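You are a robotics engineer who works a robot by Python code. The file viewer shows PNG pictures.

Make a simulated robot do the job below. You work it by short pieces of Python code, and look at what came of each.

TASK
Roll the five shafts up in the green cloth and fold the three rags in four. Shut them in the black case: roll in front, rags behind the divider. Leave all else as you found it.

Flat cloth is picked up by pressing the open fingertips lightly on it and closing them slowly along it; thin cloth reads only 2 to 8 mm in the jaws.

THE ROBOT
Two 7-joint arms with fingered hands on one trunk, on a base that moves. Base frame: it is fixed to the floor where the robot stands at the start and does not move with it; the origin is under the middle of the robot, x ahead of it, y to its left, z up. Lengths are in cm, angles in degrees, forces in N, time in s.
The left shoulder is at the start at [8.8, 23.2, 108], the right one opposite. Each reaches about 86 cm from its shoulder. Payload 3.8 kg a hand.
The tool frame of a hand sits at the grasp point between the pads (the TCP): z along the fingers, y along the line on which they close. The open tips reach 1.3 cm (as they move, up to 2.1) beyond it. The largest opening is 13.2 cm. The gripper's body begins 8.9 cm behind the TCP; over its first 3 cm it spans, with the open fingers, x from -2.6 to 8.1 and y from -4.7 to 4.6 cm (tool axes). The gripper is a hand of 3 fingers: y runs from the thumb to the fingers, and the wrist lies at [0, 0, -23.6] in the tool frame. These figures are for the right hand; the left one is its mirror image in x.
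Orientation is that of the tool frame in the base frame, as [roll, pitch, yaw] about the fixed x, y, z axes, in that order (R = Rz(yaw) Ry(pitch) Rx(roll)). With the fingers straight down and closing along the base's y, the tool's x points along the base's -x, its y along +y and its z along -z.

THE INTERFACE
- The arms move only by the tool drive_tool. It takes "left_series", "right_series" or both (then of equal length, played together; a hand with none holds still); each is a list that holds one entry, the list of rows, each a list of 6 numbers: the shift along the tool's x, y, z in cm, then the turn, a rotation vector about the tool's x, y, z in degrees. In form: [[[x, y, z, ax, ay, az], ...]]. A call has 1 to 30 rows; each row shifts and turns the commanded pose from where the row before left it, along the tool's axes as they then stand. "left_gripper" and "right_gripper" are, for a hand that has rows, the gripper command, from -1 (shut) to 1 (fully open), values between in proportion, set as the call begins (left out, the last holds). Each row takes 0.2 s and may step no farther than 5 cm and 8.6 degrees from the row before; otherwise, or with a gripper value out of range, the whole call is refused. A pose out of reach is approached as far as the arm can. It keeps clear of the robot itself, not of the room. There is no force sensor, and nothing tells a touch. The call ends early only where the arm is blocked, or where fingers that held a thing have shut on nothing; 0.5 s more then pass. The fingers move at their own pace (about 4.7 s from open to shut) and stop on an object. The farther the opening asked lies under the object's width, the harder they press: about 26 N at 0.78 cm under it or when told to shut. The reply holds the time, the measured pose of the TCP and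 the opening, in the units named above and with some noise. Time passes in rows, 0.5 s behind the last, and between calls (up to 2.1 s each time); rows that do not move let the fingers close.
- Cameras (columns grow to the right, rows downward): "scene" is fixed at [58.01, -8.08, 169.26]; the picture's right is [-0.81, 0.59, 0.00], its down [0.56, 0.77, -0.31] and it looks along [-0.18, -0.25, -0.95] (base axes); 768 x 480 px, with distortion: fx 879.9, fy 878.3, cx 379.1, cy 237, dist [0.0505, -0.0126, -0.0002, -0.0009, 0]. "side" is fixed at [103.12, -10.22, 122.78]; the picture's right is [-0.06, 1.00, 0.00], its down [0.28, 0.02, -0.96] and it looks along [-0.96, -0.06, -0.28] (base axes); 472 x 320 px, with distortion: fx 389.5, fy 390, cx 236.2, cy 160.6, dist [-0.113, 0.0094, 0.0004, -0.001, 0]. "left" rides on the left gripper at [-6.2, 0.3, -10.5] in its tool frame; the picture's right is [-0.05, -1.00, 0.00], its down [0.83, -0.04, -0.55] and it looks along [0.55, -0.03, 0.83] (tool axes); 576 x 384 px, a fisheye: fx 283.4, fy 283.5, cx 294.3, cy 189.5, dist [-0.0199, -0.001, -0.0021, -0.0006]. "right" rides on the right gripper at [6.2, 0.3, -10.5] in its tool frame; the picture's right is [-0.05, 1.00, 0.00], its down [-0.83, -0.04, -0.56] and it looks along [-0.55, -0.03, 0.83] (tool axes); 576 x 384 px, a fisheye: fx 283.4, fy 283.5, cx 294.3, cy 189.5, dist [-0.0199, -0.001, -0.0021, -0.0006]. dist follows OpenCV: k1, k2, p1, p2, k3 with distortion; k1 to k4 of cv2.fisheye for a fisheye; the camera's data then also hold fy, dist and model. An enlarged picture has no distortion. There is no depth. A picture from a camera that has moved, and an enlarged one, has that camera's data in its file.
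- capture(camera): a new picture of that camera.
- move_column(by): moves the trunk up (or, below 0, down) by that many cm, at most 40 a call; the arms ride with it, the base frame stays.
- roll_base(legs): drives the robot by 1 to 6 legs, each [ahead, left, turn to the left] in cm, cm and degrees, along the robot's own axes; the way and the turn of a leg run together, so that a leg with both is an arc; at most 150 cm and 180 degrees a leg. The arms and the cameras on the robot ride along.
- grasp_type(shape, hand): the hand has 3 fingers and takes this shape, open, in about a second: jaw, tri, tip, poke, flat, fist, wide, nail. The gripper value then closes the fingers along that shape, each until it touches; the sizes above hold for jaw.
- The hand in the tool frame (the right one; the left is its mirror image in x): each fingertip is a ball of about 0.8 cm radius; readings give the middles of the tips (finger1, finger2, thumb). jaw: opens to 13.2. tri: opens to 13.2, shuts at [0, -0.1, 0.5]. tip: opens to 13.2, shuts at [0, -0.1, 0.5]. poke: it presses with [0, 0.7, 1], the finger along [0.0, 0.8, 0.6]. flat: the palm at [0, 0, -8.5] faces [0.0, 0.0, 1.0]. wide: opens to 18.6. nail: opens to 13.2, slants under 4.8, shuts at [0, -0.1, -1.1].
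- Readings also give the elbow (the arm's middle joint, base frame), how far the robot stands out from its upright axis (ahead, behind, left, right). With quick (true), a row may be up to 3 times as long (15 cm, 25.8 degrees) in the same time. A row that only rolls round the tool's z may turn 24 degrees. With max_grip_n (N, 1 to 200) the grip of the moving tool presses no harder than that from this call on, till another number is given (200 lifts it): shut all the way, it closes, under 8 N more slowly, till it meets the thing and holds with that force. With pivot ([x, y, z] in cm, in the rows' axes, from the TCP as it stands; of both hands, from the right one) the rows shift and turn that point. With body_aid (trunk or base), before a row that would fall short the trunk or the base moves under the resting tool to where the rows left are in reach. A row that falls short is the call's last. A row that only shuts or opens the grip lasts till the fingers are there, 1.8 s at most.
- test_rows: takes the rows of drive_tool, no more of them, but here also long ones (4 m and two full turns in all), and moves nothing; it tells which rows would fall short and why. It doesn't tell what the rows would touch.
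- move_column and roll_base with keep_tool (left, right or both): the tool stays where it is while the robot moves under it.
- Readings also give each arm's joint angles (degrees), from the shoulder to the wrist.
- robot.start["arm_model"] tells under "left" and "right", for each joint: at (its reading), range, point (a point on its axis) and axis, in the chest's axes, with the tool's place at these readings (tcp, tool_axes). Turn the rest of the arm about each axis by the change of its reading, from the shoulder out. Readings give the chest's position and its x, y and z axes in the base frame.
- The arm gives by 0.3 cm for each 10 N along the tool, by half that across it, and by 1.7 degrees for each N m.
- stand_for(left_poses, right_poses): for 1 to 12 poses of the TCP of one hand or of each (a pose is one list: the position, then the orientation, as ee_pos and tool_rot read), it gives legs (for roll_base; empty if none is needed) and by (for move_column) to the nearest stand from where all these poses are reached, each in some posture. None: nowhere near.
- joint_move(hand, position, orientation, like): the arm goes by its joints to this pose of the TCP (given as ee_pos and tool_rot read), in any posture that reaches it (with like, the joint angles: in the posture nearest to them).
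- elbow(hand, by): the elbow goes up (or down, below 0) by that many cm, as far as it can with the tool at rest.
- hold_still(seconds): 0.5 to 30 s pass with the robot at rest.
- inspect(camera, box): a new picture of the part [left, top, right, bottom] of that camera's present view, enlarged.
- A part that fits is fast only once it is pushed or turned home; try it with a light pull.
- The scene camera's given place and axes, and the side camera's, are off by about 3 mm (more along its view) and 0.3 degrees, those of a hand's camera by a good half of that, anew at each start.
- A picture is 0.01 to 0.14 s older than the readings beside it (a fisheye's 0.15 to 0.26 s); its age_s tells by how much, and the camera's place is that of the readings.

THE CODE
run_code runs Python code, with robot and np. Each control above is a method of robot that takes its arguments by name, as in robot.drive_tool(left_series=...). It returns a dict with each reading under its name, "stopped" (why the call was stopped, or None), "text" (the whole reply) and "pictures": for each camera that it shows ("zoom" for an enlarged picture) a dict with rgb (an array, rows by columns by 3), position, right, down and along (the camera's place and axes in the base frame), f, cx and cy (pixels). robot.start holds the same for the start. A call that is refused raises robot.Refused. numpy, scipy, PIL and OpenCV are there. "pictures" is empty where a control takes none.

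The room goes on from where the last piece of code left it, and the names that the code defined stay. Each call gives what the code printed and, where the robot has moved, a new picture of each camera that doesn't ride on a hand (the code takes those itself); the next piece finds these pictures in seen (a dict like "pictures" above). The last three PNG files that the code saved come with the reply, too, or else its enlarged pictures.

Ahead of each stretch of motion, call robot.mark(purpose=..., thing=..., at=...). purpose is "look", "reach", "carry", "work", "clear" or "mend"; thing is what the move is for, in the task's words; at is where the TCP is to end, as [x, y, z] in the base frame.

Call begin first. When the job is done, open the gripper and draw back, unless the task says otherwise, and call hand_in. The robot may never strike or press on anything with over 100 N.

Request:
begin()

```text
The code runs in /workdir/runs/start0.
time: 0.0
left_ee_pos: [50.57, 1.51, 104.1]
left_tool_rot: [180.0, -0.2, 179.7]
left_gripper_width: 13.18
left_shape: jaw
left_fingertips: [[-1.2, 7.43, 0.52], [1.22, 7.35, 0.47], [0.01, -7.5, 0.57]]
left_joint angles: [142.5, 44.5, -84.1, 80.9, -62.7, 96.4, -22.4]
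left_elbow: [37.09, 27.81, 123.1]
right_ee_pos: [37.3, -33.46, 104.48]
right_tool_rot: [-179.8, 0.2, 179.8]
right_gripper_width: 13.18
right_shape: jaw
right_fingertips: [[1.17, 7.42, 0.5], [-1.22, 7.42, 0.48], [-0.07, -7.44, 0.43]]
right_joint angles: [152.0, -7.9, 93.4, 120.0, 58.1, 99.8, 5.9]
right_elbow: [31.92, -4.69, 121.41]
trunk travel left (down, up): [-36.5, 11.6]
robot x, y, heading: [0.0, 0.18, -0.3]
stands out: [59.0, 28.0, 34.0, 42.0]
chest position: [4.35, 0.01, 106.47]
chest axes: [[0.8854, 0.0, -0.4649], [0.0, 1.0, 0.0], [0.4649, 0.0, 0.8854]]
at 0 s; pictures: scene, side
```

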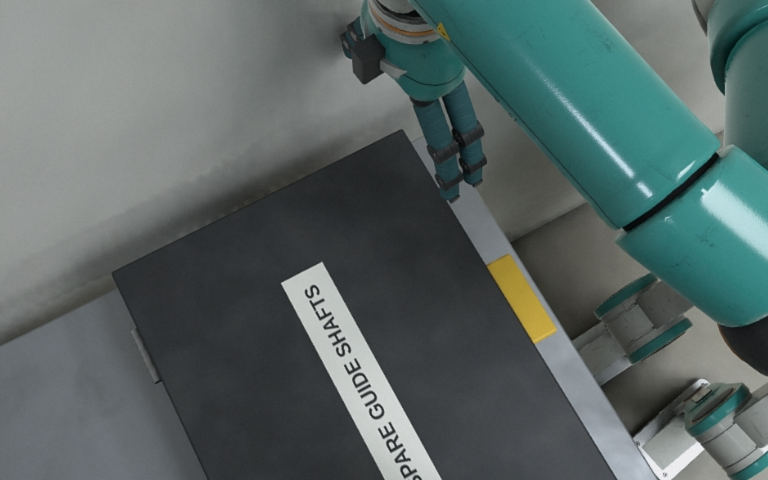

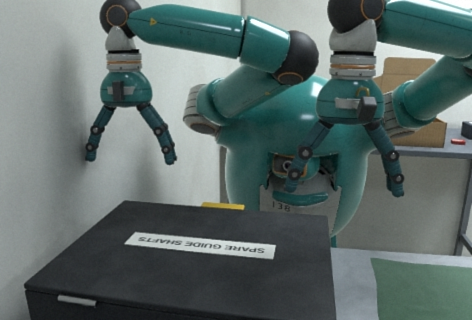

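```python
from PIL import Image
import json
def save(p,name,scale=1):
    im=Image.fromarray(p['rgb'])
    if scale!=1: im=im.resize((int(im.width*scale),int(im.height*scale)),Image.LANCZOS)
    im.save(name)
P={}
for c in ['left','right']:
    r=robot.capture(camera=c)
    p=r['pictures'][c]; P[c+'0']=p
    save(p,c+'0.png',2)
    print({k:v for k,v in p.items() if k!='rgb'})
print(robot.start.keys())
print(robot.start['arm_model'])
print(r['text'])
for c in ['scene','side']:
    print({k:v for k,v in robot.start['pictures'][c].items() if k!='rgb'})
```

```text
{'position': array([ 56.75,   1.81, 114.47]), 'right': array([ 4.62e-02, -9.99e-01, -2.00e-04]), 'down': array([-0.8287, -0.0384,  0.5584]), 'along': array([-0.5578, -0.0257, -0.8296]), 'f': 283.4, 'cx': 294.3, 'cy': 189.5, 'fy': 283.5, 'dist': array([-0.0199, -0.001 , -0.0021, -0.0006]), 'model': 'fisheye', 'age_s': 0.18}
{'position': array([ 31.06, -33.09, 115.02]), 'right': array([ 0.0559,  0.9985, -0.0029]), 'down': array([ 0.8286, -0.0448,  0.558 ]), 'along': array([ 0.557 , -0.0336, -0.8298]), 'f': 283.4, 'cx': 294.3, 'cy': 189.5, 'fy': 283.5, 'dist': array([-0.0199, -0.001 , -0.0021, -0.0006]), 'model': 'fisheye', 'age_s': 0.182}
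dict_keys(['stopped', 'text', 'time', 'left_ee_pos', 'left_tool_rot', 'left_gripper_width', 'left_shape', 'left_fingertips', 'left_joint angles', 'left_elbow', 'right_ee_pos', 'right_tool_rot', 'right_gripper_width', 'right_shape', 'right_fingertips', 'right_joint angles', 'right_elbow', 'trunk travel left (down, up)', 'robot x, y, heading', 'stands out', 'chest position', 'chest axes', 'pictures', 'arm_model'])
{'left': {'at': [142.48, 44.55, -84.13, 80.93, -62.73, 96.37, -22.4], 'range': [[-66.0, 170.0], [-23.0, 147.0], [-147.0, 147.0], [2.0, 144.0], [-164.0, 164.0], [-115.0, 115.0], [-172.0, 172.0]], 'point': [[2.0, 17.39, 0.0], [3.24, 23.21, 3.49], [8.47, 25.44, 11.32], [21.26, 27.79, 30.0], [25.42, 20.14, 34.87], [31.09, 1.5, 40.34], [33.63, 1.5, 35.47]], 'axis': [[0.0, -0.9553, -0.2955], [-0.7932, -0.18, 0.5818], [-0.5409, -0.2309, -0.8088], [0.8176, 0.0812, -0.57], [-0.28, 0.9211, -0.2705], [0.8218, 0.3757, 0.4284], [-0.4621, -0.0005, 0.8868]], 'slides': [False, False, False, False, False, False, False], 'tcp': [42.01, 1.51, 19.38], 'tool_axes': [[-0.8868, 0.0058, -0.4621], [0.005, 1.0, 0.0031], [0.4621, 0.0005, -0.8868]]}, 'right': {'at': [151.97, -7.89, 93.4, 119.96, 58.05, 99.81, 5.9], 'range': [[-66.0, 170.0], [-23.0, 147.0], [-147.0, 147.0], [2.0, 144.0], [-164.0, 164.0], [-115.0, 115.0], [-172.0, 172.0]], 'point': [[2.0, -17.39, 0.0], [2.96, -23.16, 3.67], [7.08, -16.96, 9.84], [17.42, -4.74, 26.02], [18.93, -13.55, 30.43], [19.04, -33.39, 34.45], [21.61, -33.4, 29.59]], 'axis': [[0.0, -0.9553, 0.2955], [0.8827, -0.1389, -0.4489], [0.4256, 0.6412, 0.6386], [0.8693, -0.0938, -0.4853], [0.0051, -0.9801, 0.1986], [0.8794, 0.0989, 0.4658], [0.4683, -0.0027, -0.8836]], 'slides': [False, False, False, False, False, False, False], 'tcp': [30.1, -33.45, 13.57], 'tool_axes':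 [[-0.8836, 0.0039, -0.4683], [0.0047, 1.0, -0.0006], [0.4683, -0.0027, -0.8836]]}}
taken
{'position': array([ 58.01,  -8.08, 169.26]), 'right': array([-0.81  ,  0.5864,  0.    ]), 'down': array([ 0.5573,  0.7697, -0.3114]), 'along': array([-0.1826, -0.2523, -0.9503]), 'f': 879.9, 'cx': 379.1, 'cy': 237.0, 'fy': 878.3, 'dist': array([ 0.0505, -0.0126, -0.0002, -0.0009,  0.    ]), 'model': 'radial', 'age_s': 0.019}
{'position': array([103.12, -10.22, 122.78]), 'right': array([-0.0593,  0.9982,  0.    ]), 'down': array([ 0.277 ,  0.0165, -0.9607]), 'along': array([-0.959 , -0.057 , -0.2775]), 'f': 389.5, 'cx': 236.2, 'cy': 160.6, 'fy': 390.0, 'dist': array([-0.113 ,  0.0094,  0.0004, -0.001 ,  0.    ]), 'model': 'radial', 'age_s': 0.037}
at 0 s; pictures: left0.png, right0.png
```

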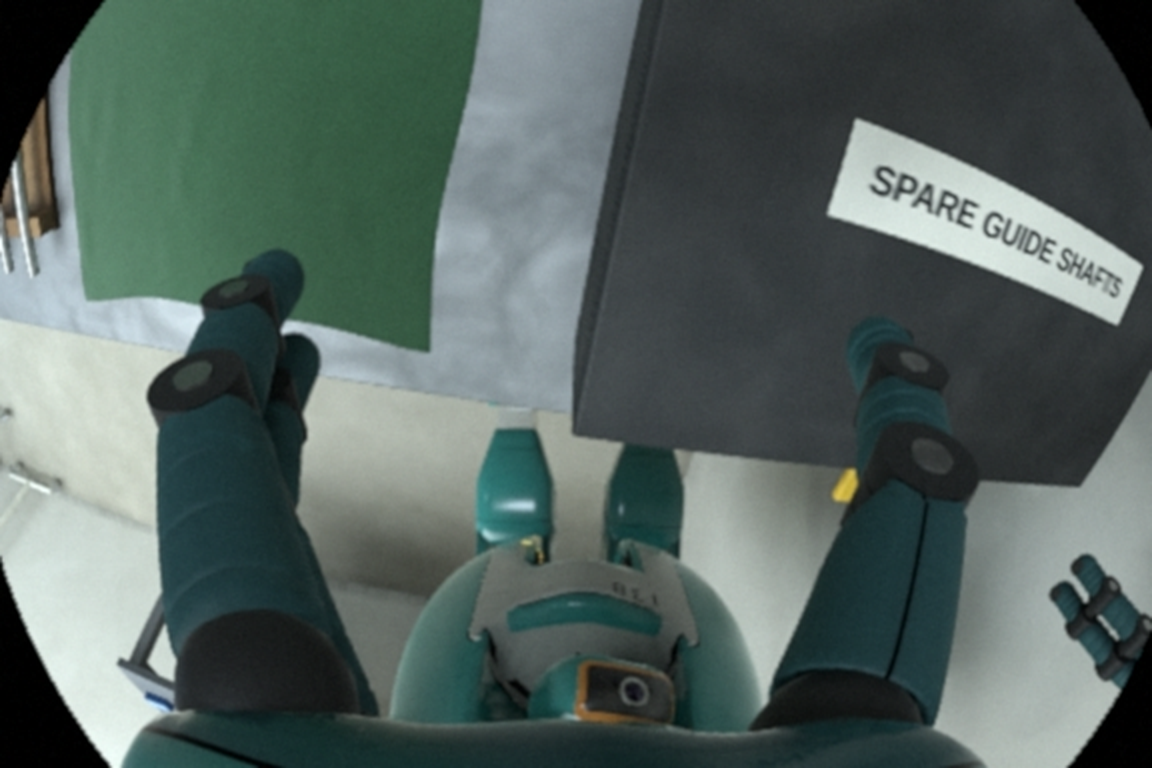

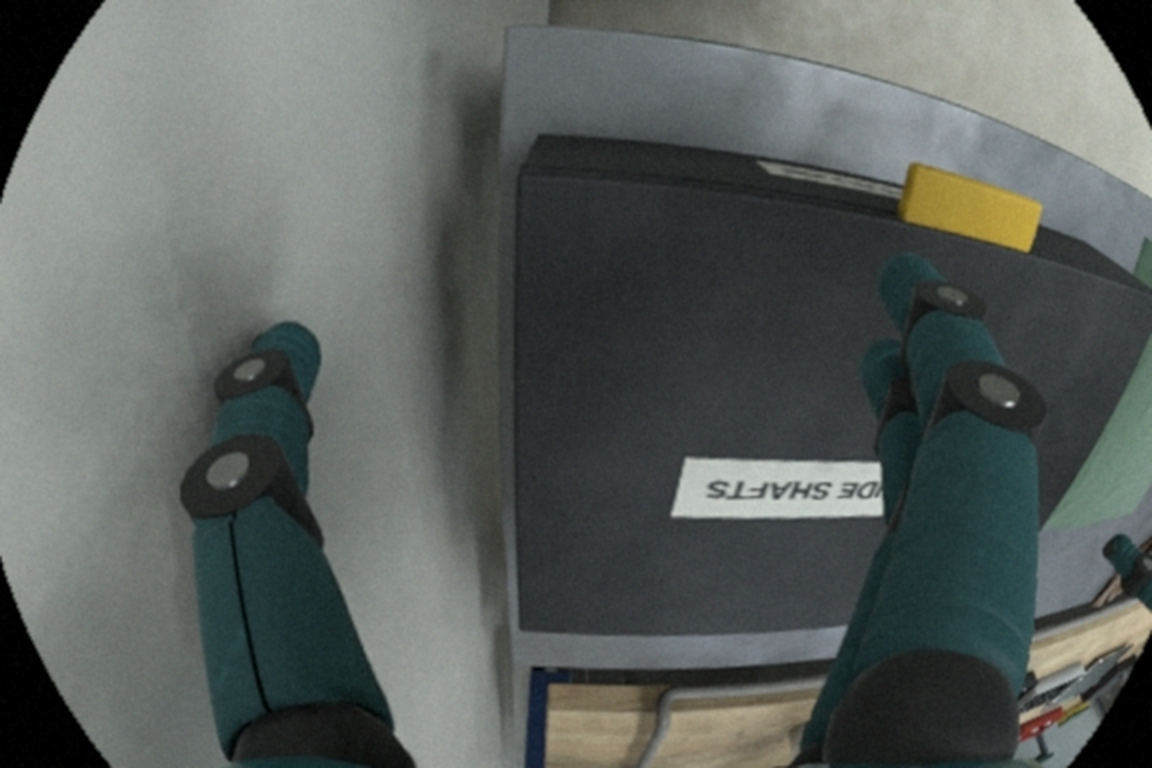

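```python
import cv2
from scipy.spatial.transform import Rotation as Rot
def Rcam(p): return np.array([p['right'],p['down'],p['along']],float).T
def Kmat(p): return np.array([[p['f'],0,p['cx']],[0,p.get('fy',p['f']),p['cy']],[0,0,1.]])
def ray(p,uv):
    uv=np.array(uv,float).reshape(1,1,2)
    if p.get('model')=='fisheye':
        xd=(uv[0,0,0]-p['cx'])/p['f']; yd=(uv[0,0,1]-p['cy'])/p['fy']
        td=np.hypot(xd,yd); k=p['dist']; t=td
        for _ in range(20):
            t=td/(1+k[0]*t**2+k[1]*t**4+k[2]*t**6+k[3]*t**8)
        d=np.array([np.sin(t)*xd/max(td,1e-9),np.sin(t)*yd/max(td,1e-9),np.cos(t)])
    else:
        dist=np.array(p.get('dist',np.zeros(5)),float) if p.get('dist') is not None else np.zeros(5)
        n=cv2.undistortPoints(uv,Kmat(p),dist)[0,0]; d=np.array([n[0],n[1],1.])
    d=Rcam(p)@d
    return np.array(p['position'],float),d/np.linalg.norm(d)
def proj(p,X):
    X=np.atleast_2d(np.array(X,float)); c=(X-p['position'])@Rcam(p)
    if p.get('model')=='fisheye':
        r=np.hypot(c[:,0],c[:,1]); t=np.arctan2(r,c[:,2]); k=p['dist']
        td=t*(1+k[0]*t**2+k[1]*t**4+k[2]*t**6+k[3]*t**8)
        return np.stack([p['cx']+p['f']*td*c[:,0]/np.maximum(r,1e-9),p['cy']+p['fy']*td*c[:,1]/np.maximum(r,1e-9)],1)
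    dist=np.array(p['dist'],float) if p.get('dist') is not None else np.zeros(5)
    return cv2.projectPoints(c,np.zeros(3),np.zeros(3),Kmat(p),dist)[0].reshape(-1,2)
def onz(p,uv,z):
    o,d=ray(p,uv); return o+d*(z-o[2])/d[2]
def tri(*obs):
    A=np.zeros((3,3));b=np.zeros(3);L=[]
    for p,uv in obs:
        o,d=ray(p,uv);M=np.eye(3)-np.outer(d,d);A+=M;b+=M@o;L.append((o,M))
    X=np.linalg.solve(A,b)
    return X.round(2),[round(float(np.linalg.norm(M@(X-o))),2) for o,M in L]
np.set_printoptions(precision=2,suppress=True,linewidth=150)
S0=robot.start['pictures']['scene'];D0=robot.start['pictures']['side']
L0=P['left0'];R0=P['right0']
print('lid front right',tri((S0,(402,129)),(D0,(124,201)),(R0,(261,85)),(L0,(541,243))))
print('lid back right',tri((S0,(112,272)),(D0,(24,285)),(R0,(260,315))))
print('lid front left',tri((D0,(328,216)),(L0,(291,217))))
print('label',tri((S0,(322,263)),(D0,(137,232)),(R0,(342,229)),(L0,(559,162))))
print('label',tri((S0,(281,282)),(D0,(125,243)),(R0,(335,258)),(L0,(571,133))))
print('cloth front right',tri((D0,(371,258)),(L0,(215,176)),(R0,(573,120))))
print('tab',tri((S0,(509,255)),(R0,(457,82)),(D0,(203,203))))
print('tab',tri((S0,(556,330)),(R0,(521,102)),(D0,(244,205))))
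r=robot.inspect(camera='side',box=[0,160,240,320]);save(r['pictures']['zoom'],'z1.png')
r=robot.inspect(camera='side',box=[232,160,472,320]);save(r['pictures']['zoom'],'z2.png')
r=robot.inspect(camera='right',box=[340,40,576,200]);save(r['pictures']['zoom'],'z3.png')
print({k:(v if k!='rgb' else v.shape) for k,v in r['pictures']['zoom'].items()})
```

```text
lid front right (array([ 35.61, -35.63,  94.68]), [0.42, 0.21, 0.22, 0.04])
lid back right (array([ 64.47, -39.22,  95.  ]), [0.34, 0.14, 0.47])
lid front left (array([41.11,  1.64, 95.32]), [0.29, 0.29])
label (array([ 49.05, -29.13,  95.02]), [0.37, 0.17, 0.52, 0.28])
label (array([ 52.92, -29.71,  95.07]), [0.32, 0.19, 0.51, 0.44])
cloth front right (array([39.35, 10.71, 86.32]), [0.2, 0.23, 0.2])
tab (array([ 35.2 , -20.2 ,  94.55]), [0.41, 0.1, 0.37])
tab (array([ 36.17, -12.43,  94.79]), [0.35, 0.12, 0.33])
{'position': array([ 31.06, -33.09, 115.02]), 'right': array([ 0.06,  1.  , -0.  ]), 'down': array([ 0.83, -0.04,  0.56]), 'along': array([ 0.56, -0.03, -0.83]), 'f': 261.2, 'cx': 15.7, 'cy': 560.0, 'age_s': 0.182, 'rgb': (576, 576, 3)}
at 0 s; pictures: z1.png, z2.png, z3.png
```

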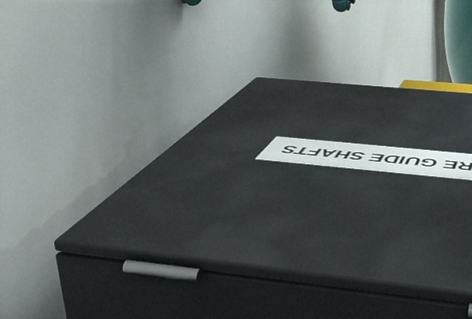

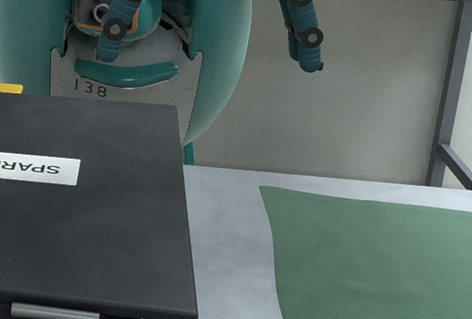

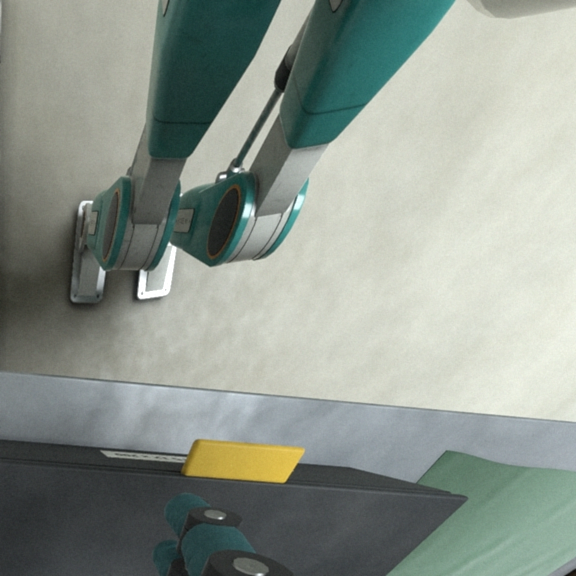

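```python
def ortho(p,z,xr,yr,s=10,name=None,grid=5):
    # top view: up=+x, left=+y
    xs=np.arange(xr[1],xr[0],-1/s); ys=np.arange(yr[1],yr[0],-1/s)
    XX,YY=np.meshgrid(xs,ys,indexing='ij')
    uv=proj(p,np.stack([XX.ravel(),YY.ravel(),np.full(XX.size,z)],1)).reshape(XX.shape+(2,)).astype(np.float32)
    im=cv2.remap(p['rgb'],uv[...,0],uv[...,1],cv2.INTER_CUBIC)
    im=np.ascontiguousarray(im)
    if grid:
        ov=im.copy()
        for x in np.arange(np.ceil(xr[0]/grid)*grid,xr[1],grid):
            v=int(round((xr[1]-x)*s)); cv2.line(ov,(0,v),(im.shape[1],v),(255,255,0),1)
        for y in np.arange(np.ceil(yr[0]/grid)*grid,yr[1],grid):
            u=int(round((yr[1]-y)*s)); cv2.line(ov,(u,0),(u,im.shape[0]),(255,255,0),1)
        im=cv2.addWeighted(ov,0.25,im,0.75,0)
        for x in np.arange(np.ceil(xr[0]/grid)*grid,xr[1],grid):
            v=int(round((xr[1]-x)*s)); cv2.putText(im,'%g'%x,(2,v+4),0,0.4,(255,60,60),1)
        for y in np.arange(np.ceil(yr[0]/grid)*grid,yr[1],grid):
            u=int(round((yr[1]-y)*s)); cv2.putText(im,'%g'%y,(u-8,12),0,0.4,(255,60,60),1)
    if name: Image.fromarray(im).save(name)
    return im
ortho(L0,86,(25,85),(-10,85),10,'z1.png')
r=robot.inspect(camera='left',box=[0,20,120,170]);save(r['pictures']['zoom'],'z2.png')
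r=robot.inspect(camera='right',box=[370,65,470,110]);save(r['pictures']['zoom'],'z3.png')
```

```text
at 0 s; pictures: z1.png, z2.png, z3.png
```

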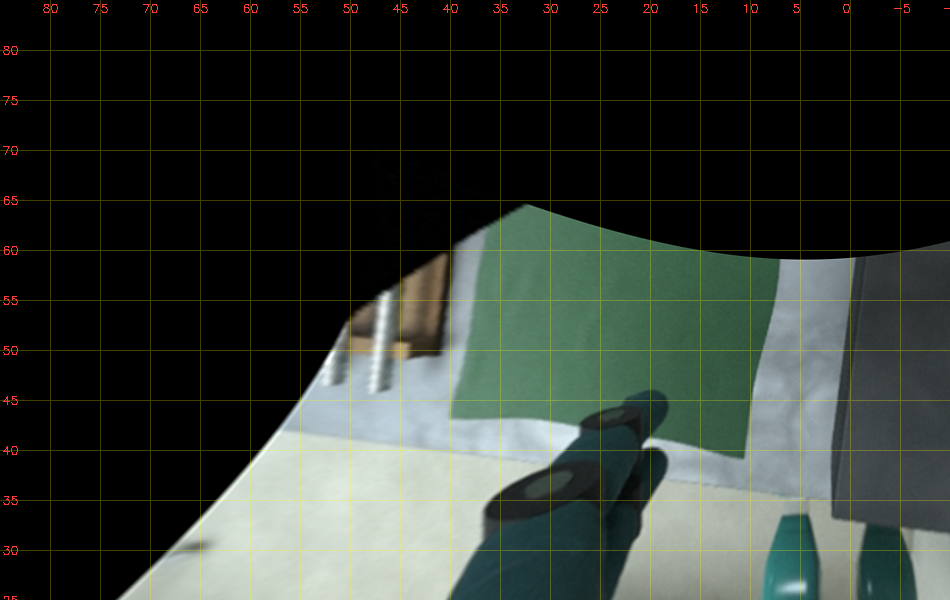

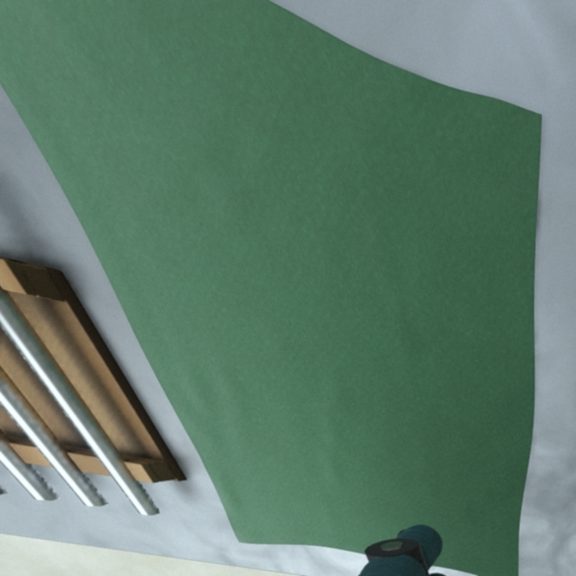

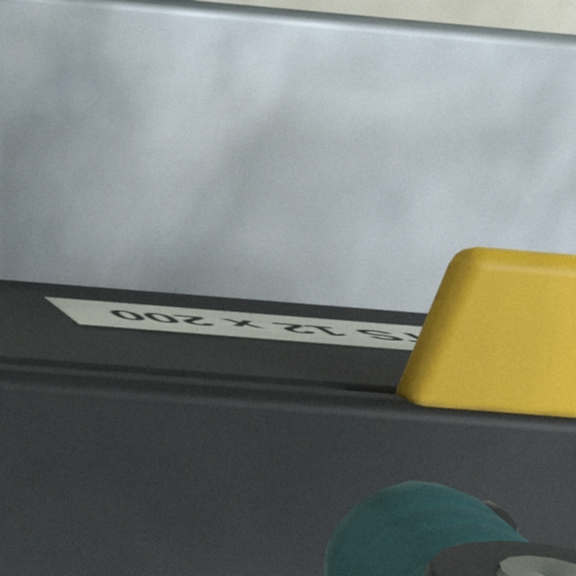

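```python
r=robot.inspect(camera='right',box=[480,200,576,384]);save(r['pictures']['zoom'],'z1.png')
r=robot.inspect(camera='side',box=[350,40,472,200]);save(r['pictures']['zoom'],'z2.png',2)
r=robot.inspect(camera='right',box=[240,300,460,384]);save(r['pictures']['zoom'],'z3.png')
```

```text
at 0 s; pictures: z1.png, z2.png, z3.png
```

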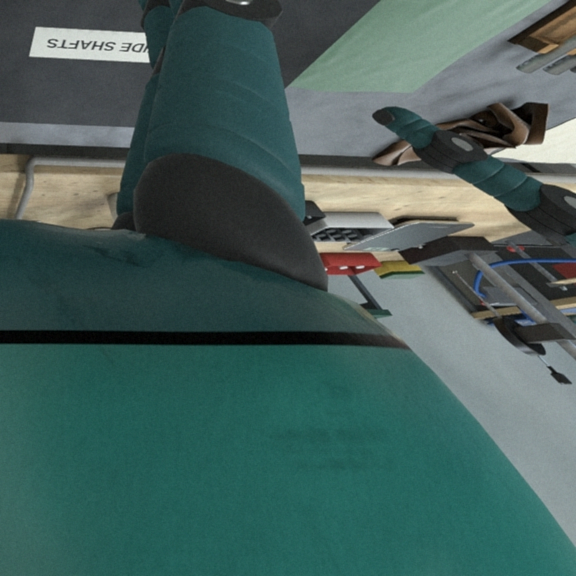

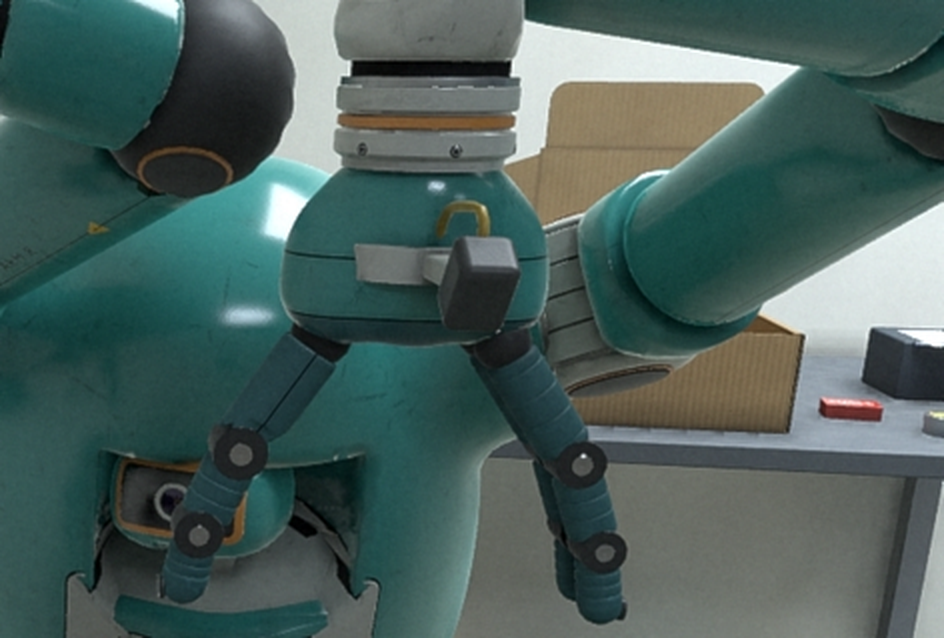

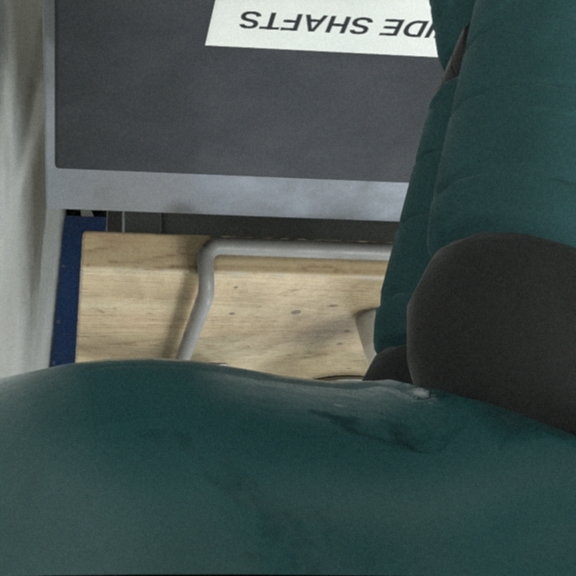

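```python
def zoom(cam,box,name=None,scale=1):
    r=robot.inspect(camera=cam,box=[int(b) for b in box]);p=r['pictures']['zoom']
    if name: save(p,name,scale)
    return p
Z1=zoom('left',[0,0,60,100],'z1.png',1.5)
Z2=zoom('right',[535,255,576,320],'z2.png',1.5)
Z3=zoom('left',[0,60,30,170],'z3.png',1.5)
for z in (Z1,Z2,Z3): print(z['f'],z['cx'],z['cy'])
```

```text
340.0 729.0 729.0
317.1 -104.3 -104.3
282.3 605.2 605.2
at 0 s; pictures: z1.png, z2.png, z3.png
```

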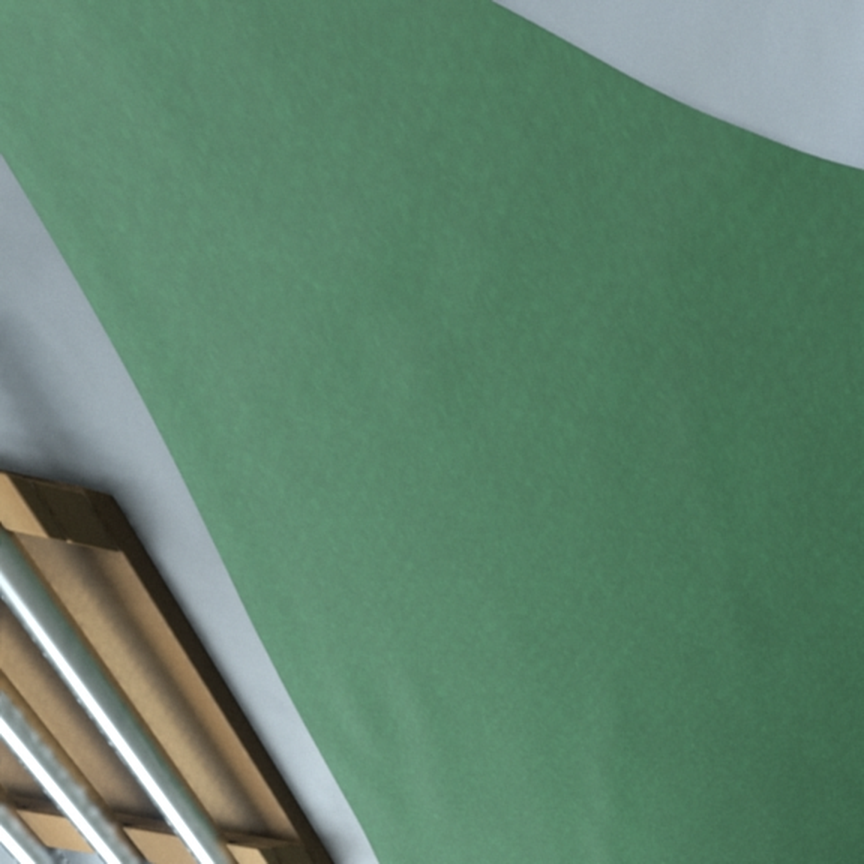

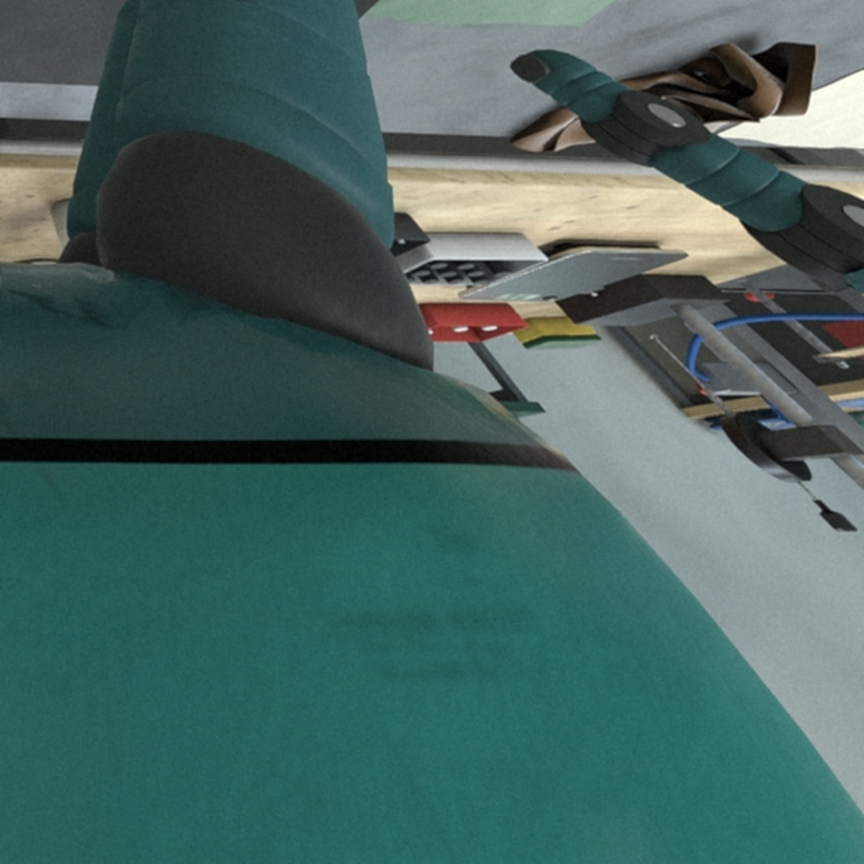

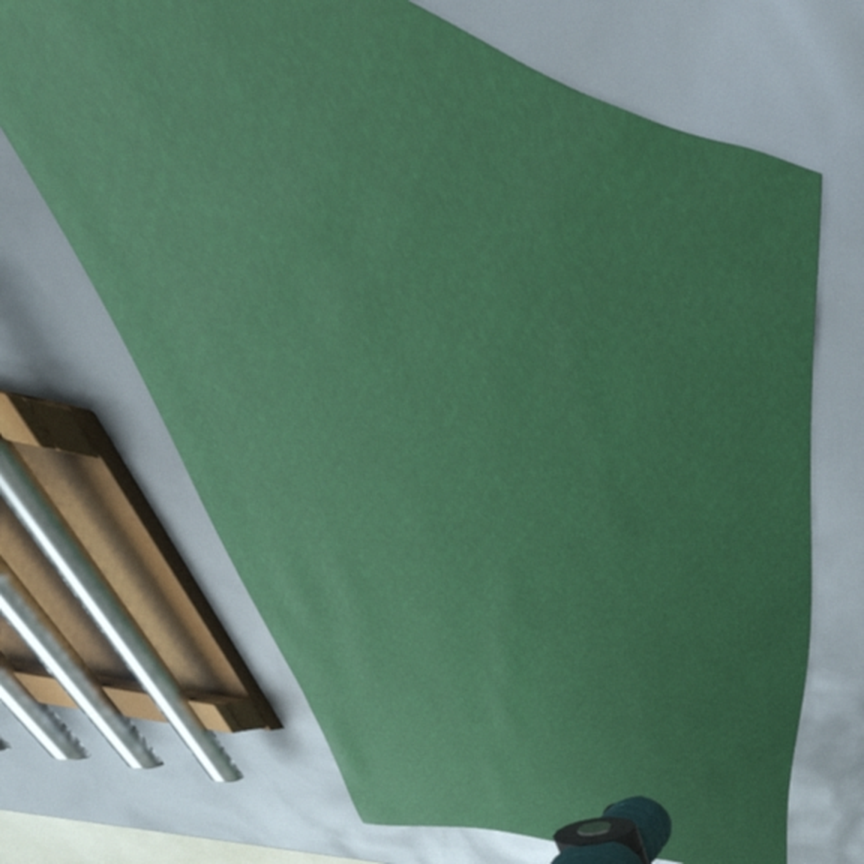

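```python
Z4=zoom('right',[440,100,576,330],'z1.png',1.5)
Z5=zoom('left',[0,0,300,380])
a=ortho(Z4,86,(25,100),(-10,90),10,'z2.png')
b=ortho(Z5,86,(25,100),(-10,90),10,'z3.png')
```

```text
at 0 s; pictures: z1.png, z2.png, z3.png
```

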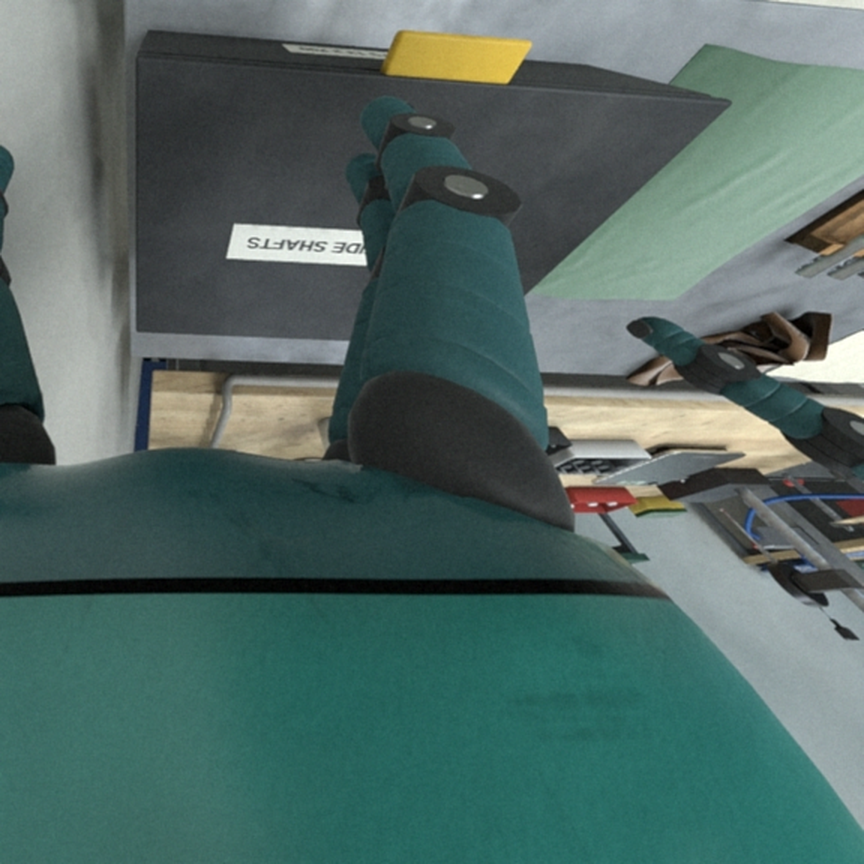

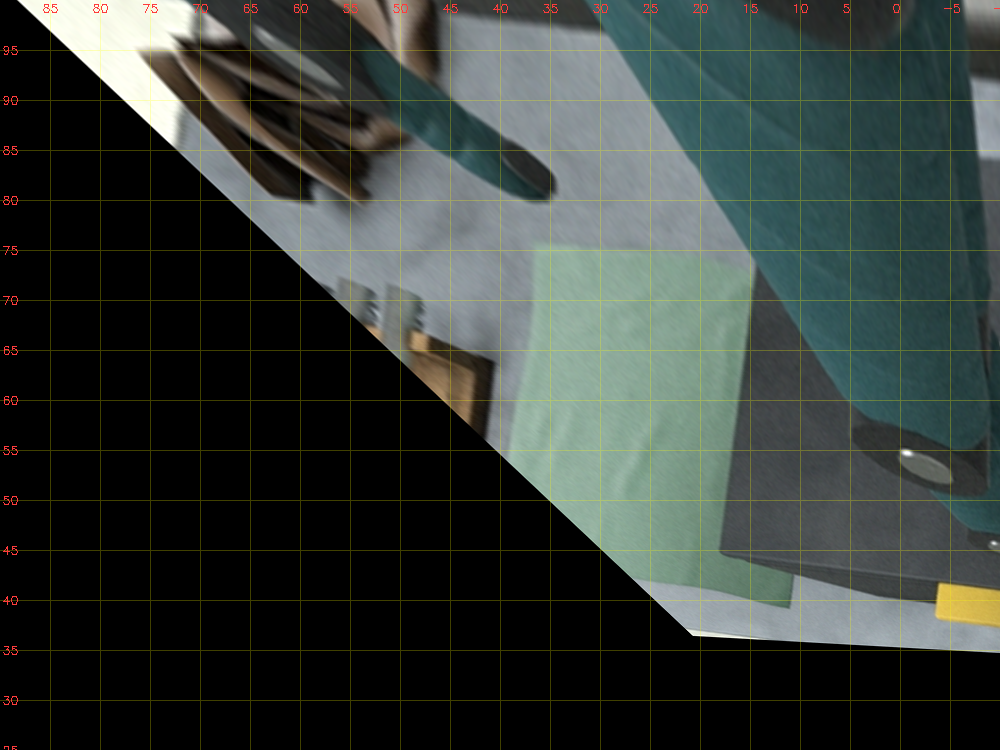

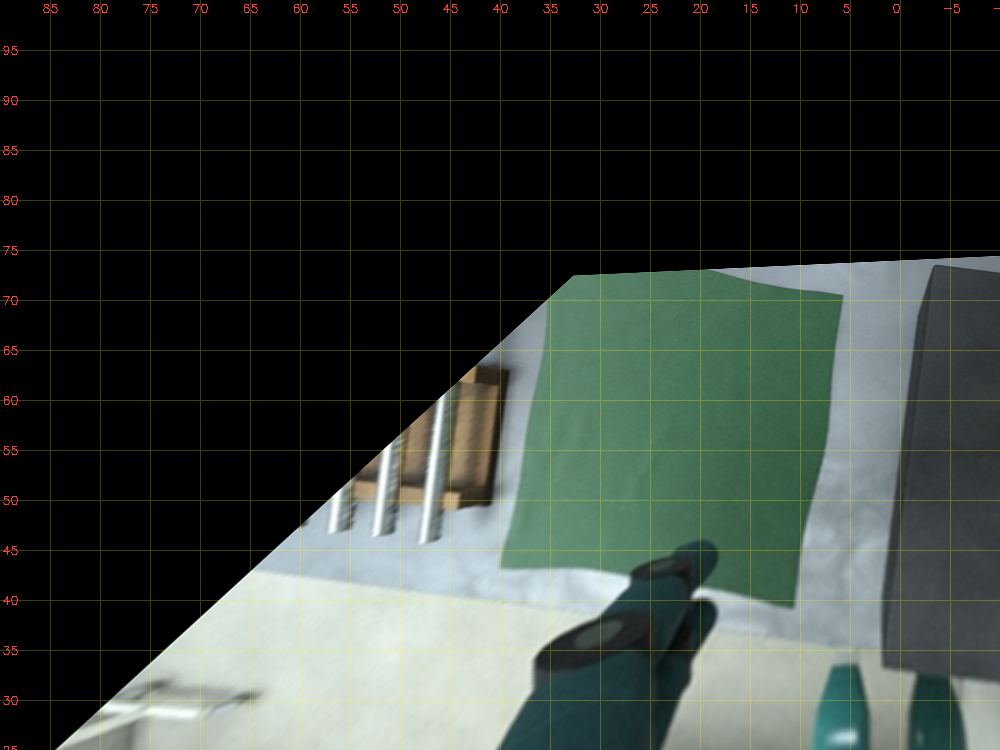

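```python
print('138',tri((D0,(283,205)),(L0,(318,296))))
print('chest lens',tri((D0,(286,164)),(L0,(316,345))))
for uv in [(0,159),(100,178),(170,191),(280,206)]: print('edge L',onz(L0,uv,86))
for uv in [(254,14),(350,19),(450,43),(550,83)]: print('edge R',onz(R0,uv,86))
for uv in [(513,243),(600,385),(655,478)]: print('edge S',onz(S0,uv,86))
for uv in [(0,345),(110,291)]: print('right edge S',onz(S0,uv,86))
Zt=zoom('scene',[470,235,590,355],'z1.png',1.5)
Zt2=zoom('right',[440,70,530,135],'z2.png',1.5)
Zt3=zoom('side',[190,185,260,225],'z3.png',2)
print(Zt['rgb'].shape,Zt2['rgb'].shape,Zt3['rgb'].shape)
```

```text
138 (array([16.62, -4.12, 86.88]), [0.08, 0.08])
chest lens (array([16.9 , -3.55, 96.79]), [0.52, 0.52])
edge L [41.99 57.13 86.  ]
edge L [38.29 28.58 86.  ]
edge L [36.62 17.13 86.  ]
edge L [35.02  2.62 86.  ]
edge R [ 29.78 -37.03  86.  ]
edge R [ 30.72 -27.68  86.  ]
edge R [ 32.33 -16.32  86.  ]
edge R [34.55  2.47 86.  ]
edge S [ 31.61 -21.88  86.  ]
edge S [33.79 -6.12 86.  ]
edge S [35.25  3.17 86.  ]
right edge S [ 77.44 -42.5   86.  ]
right edge S [ 66.41 -41.02  86.  ]
(480, 768, 3) (576, 576, 3) (319, 472, 3)
at 0 s; pictures: z1.png, z2.png, z3.png
```

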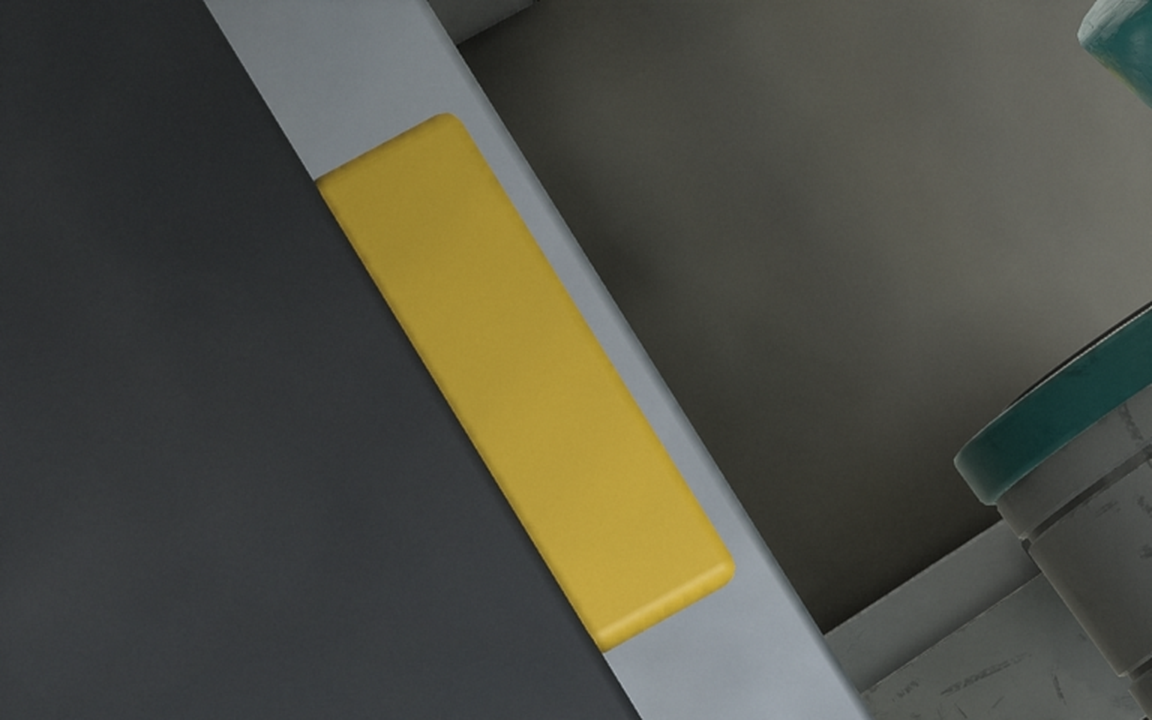

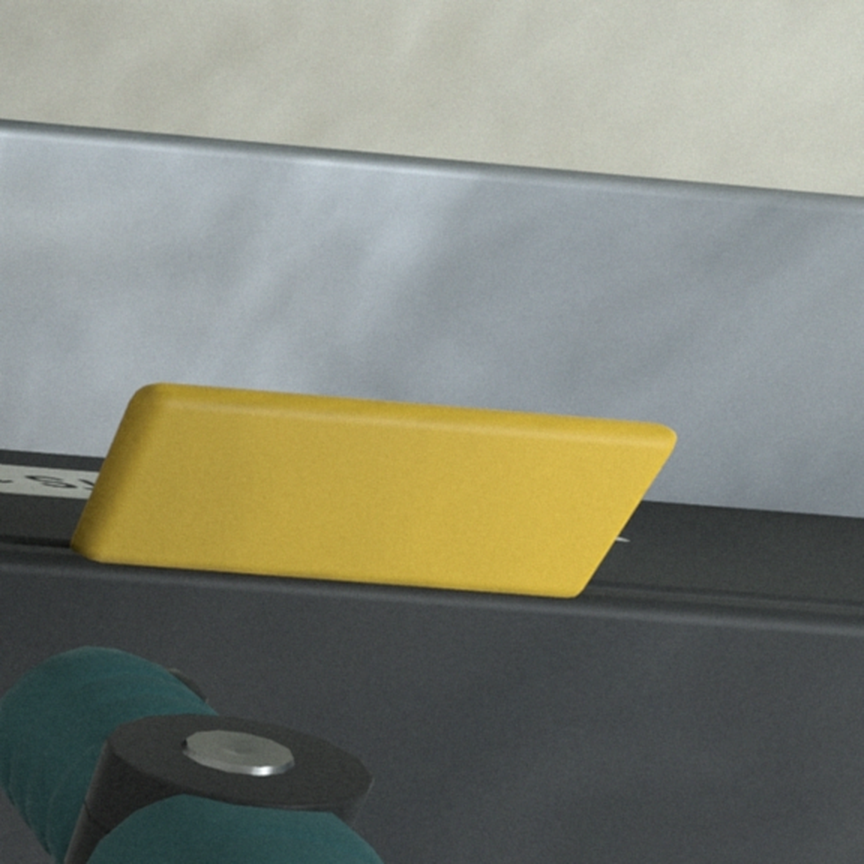

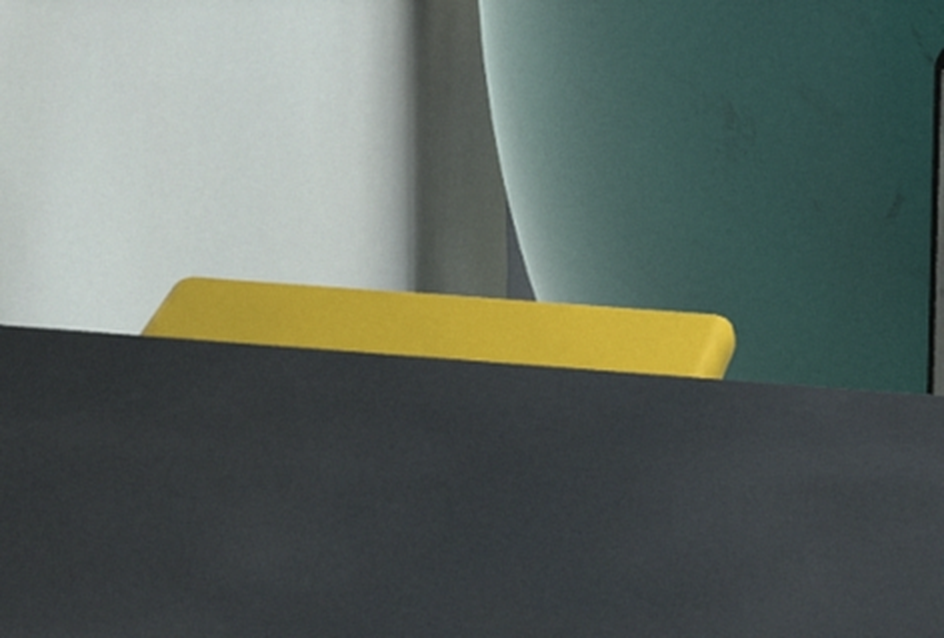

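```python
from scipy.interpolate import PchipInterpolator, CubicHermiteSpline
TH=np.radians(-7.5)
RT=np.array([[np.cos(TH),-np.sin(TH),0],[np.sin(TH),np.cos(TH),0],[0,0,1]])  # table->base
def B(p): return RT@np.array(p,float)
def T(p): return RT.T@np.array(p,float)
def toT(p):
    q=dict(p)
    if q.get('_T'): return q
    for k in ('position','right','down','along'): q[k]=T(p[k])
    q['_T']=True
    return q
S0,D0,L0,R0,Zt,Zt2,Zt3=[toT(p) for p in (S0,D0,L0,R0,Zt,Zt2,Zt3)]
def cap(cam,name=None,scale=2):
    p=toT(robot.capture(camera=cam)['pictures'][cam])
    if name: save(p,name,scale)
    return p
def zoom(cam,box,name=None,scale=1.5):
    p=toT(robot.inspect(camera=cam,box=[int(round(b)) for b in box])['pictures']['zoom'])
    if name: save(p,name,scale)
    return p
k=1.5
print('tab fr',tri((Zt,(452/k,111/k)),(Zt2,(145/k,381/k)),(Zt3,(183/2,277/2))))
print('tab fl',tri((Zt,(738/k,575/k)),(Zt2,(680/k,428/k)),(Zt3,(735/2,317/2))))
print('tab br',onz(Zt,(315/k,181/k),94.6),onz(Zt2,(75/k,556/k),94.6))
print('tab bl',onz(Zt,(603/k,652/k),94.6),onz(Zt2,(577/k,598/k),94.6))
for n,X in dict(fr=[35.61,-35.63,94.68],br=[64.47,-39.22,95],fl=[41.11,1.64,95.3]).items(): print(n,T(X))
print('hinge',tri((S0,(133,330)),(D0,(58,298))),tri((S0,(157,383)),(D0,(96,303))))
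print('floor things',onz(L0,(15,240),0),onz(L0,(62,333),0),onz(L0,(62,333),80))
Zh=zoom('scene',[90,250,210,400],'z1.png')
```

```text
tab fr (array([ 37.43, -15.49,  94.64]), [0.39, 0.19, 0.3])
tab fl (array([37.46, -7.52, 94.76]), [0.37, 0.11, 0.33])
tab br [ 39.86 -15.15  94.6 ] [ 39.89 -15.62  94.6 ]
tab bl [39.8  -7.14 94.6 ] [39.93 -7.33 94.6 ]
fr [ 39.96 -30.68  94.68]
br [ 69.04 -30.47  95.  ]
fl [40.54  6.99 95.3 ]
hinge (array([ 69.63, -24.81,  94.44]), [0.16, 0.16]) (array([ 69.64, -19.62,  94.65]), [0.19, 0.19])
floor things [-129.47  261.09    0.  ] [-365.8   320.38    0.  ] [-71.   102.91  80.  ]
at 0 s; pictures: z1.png
```

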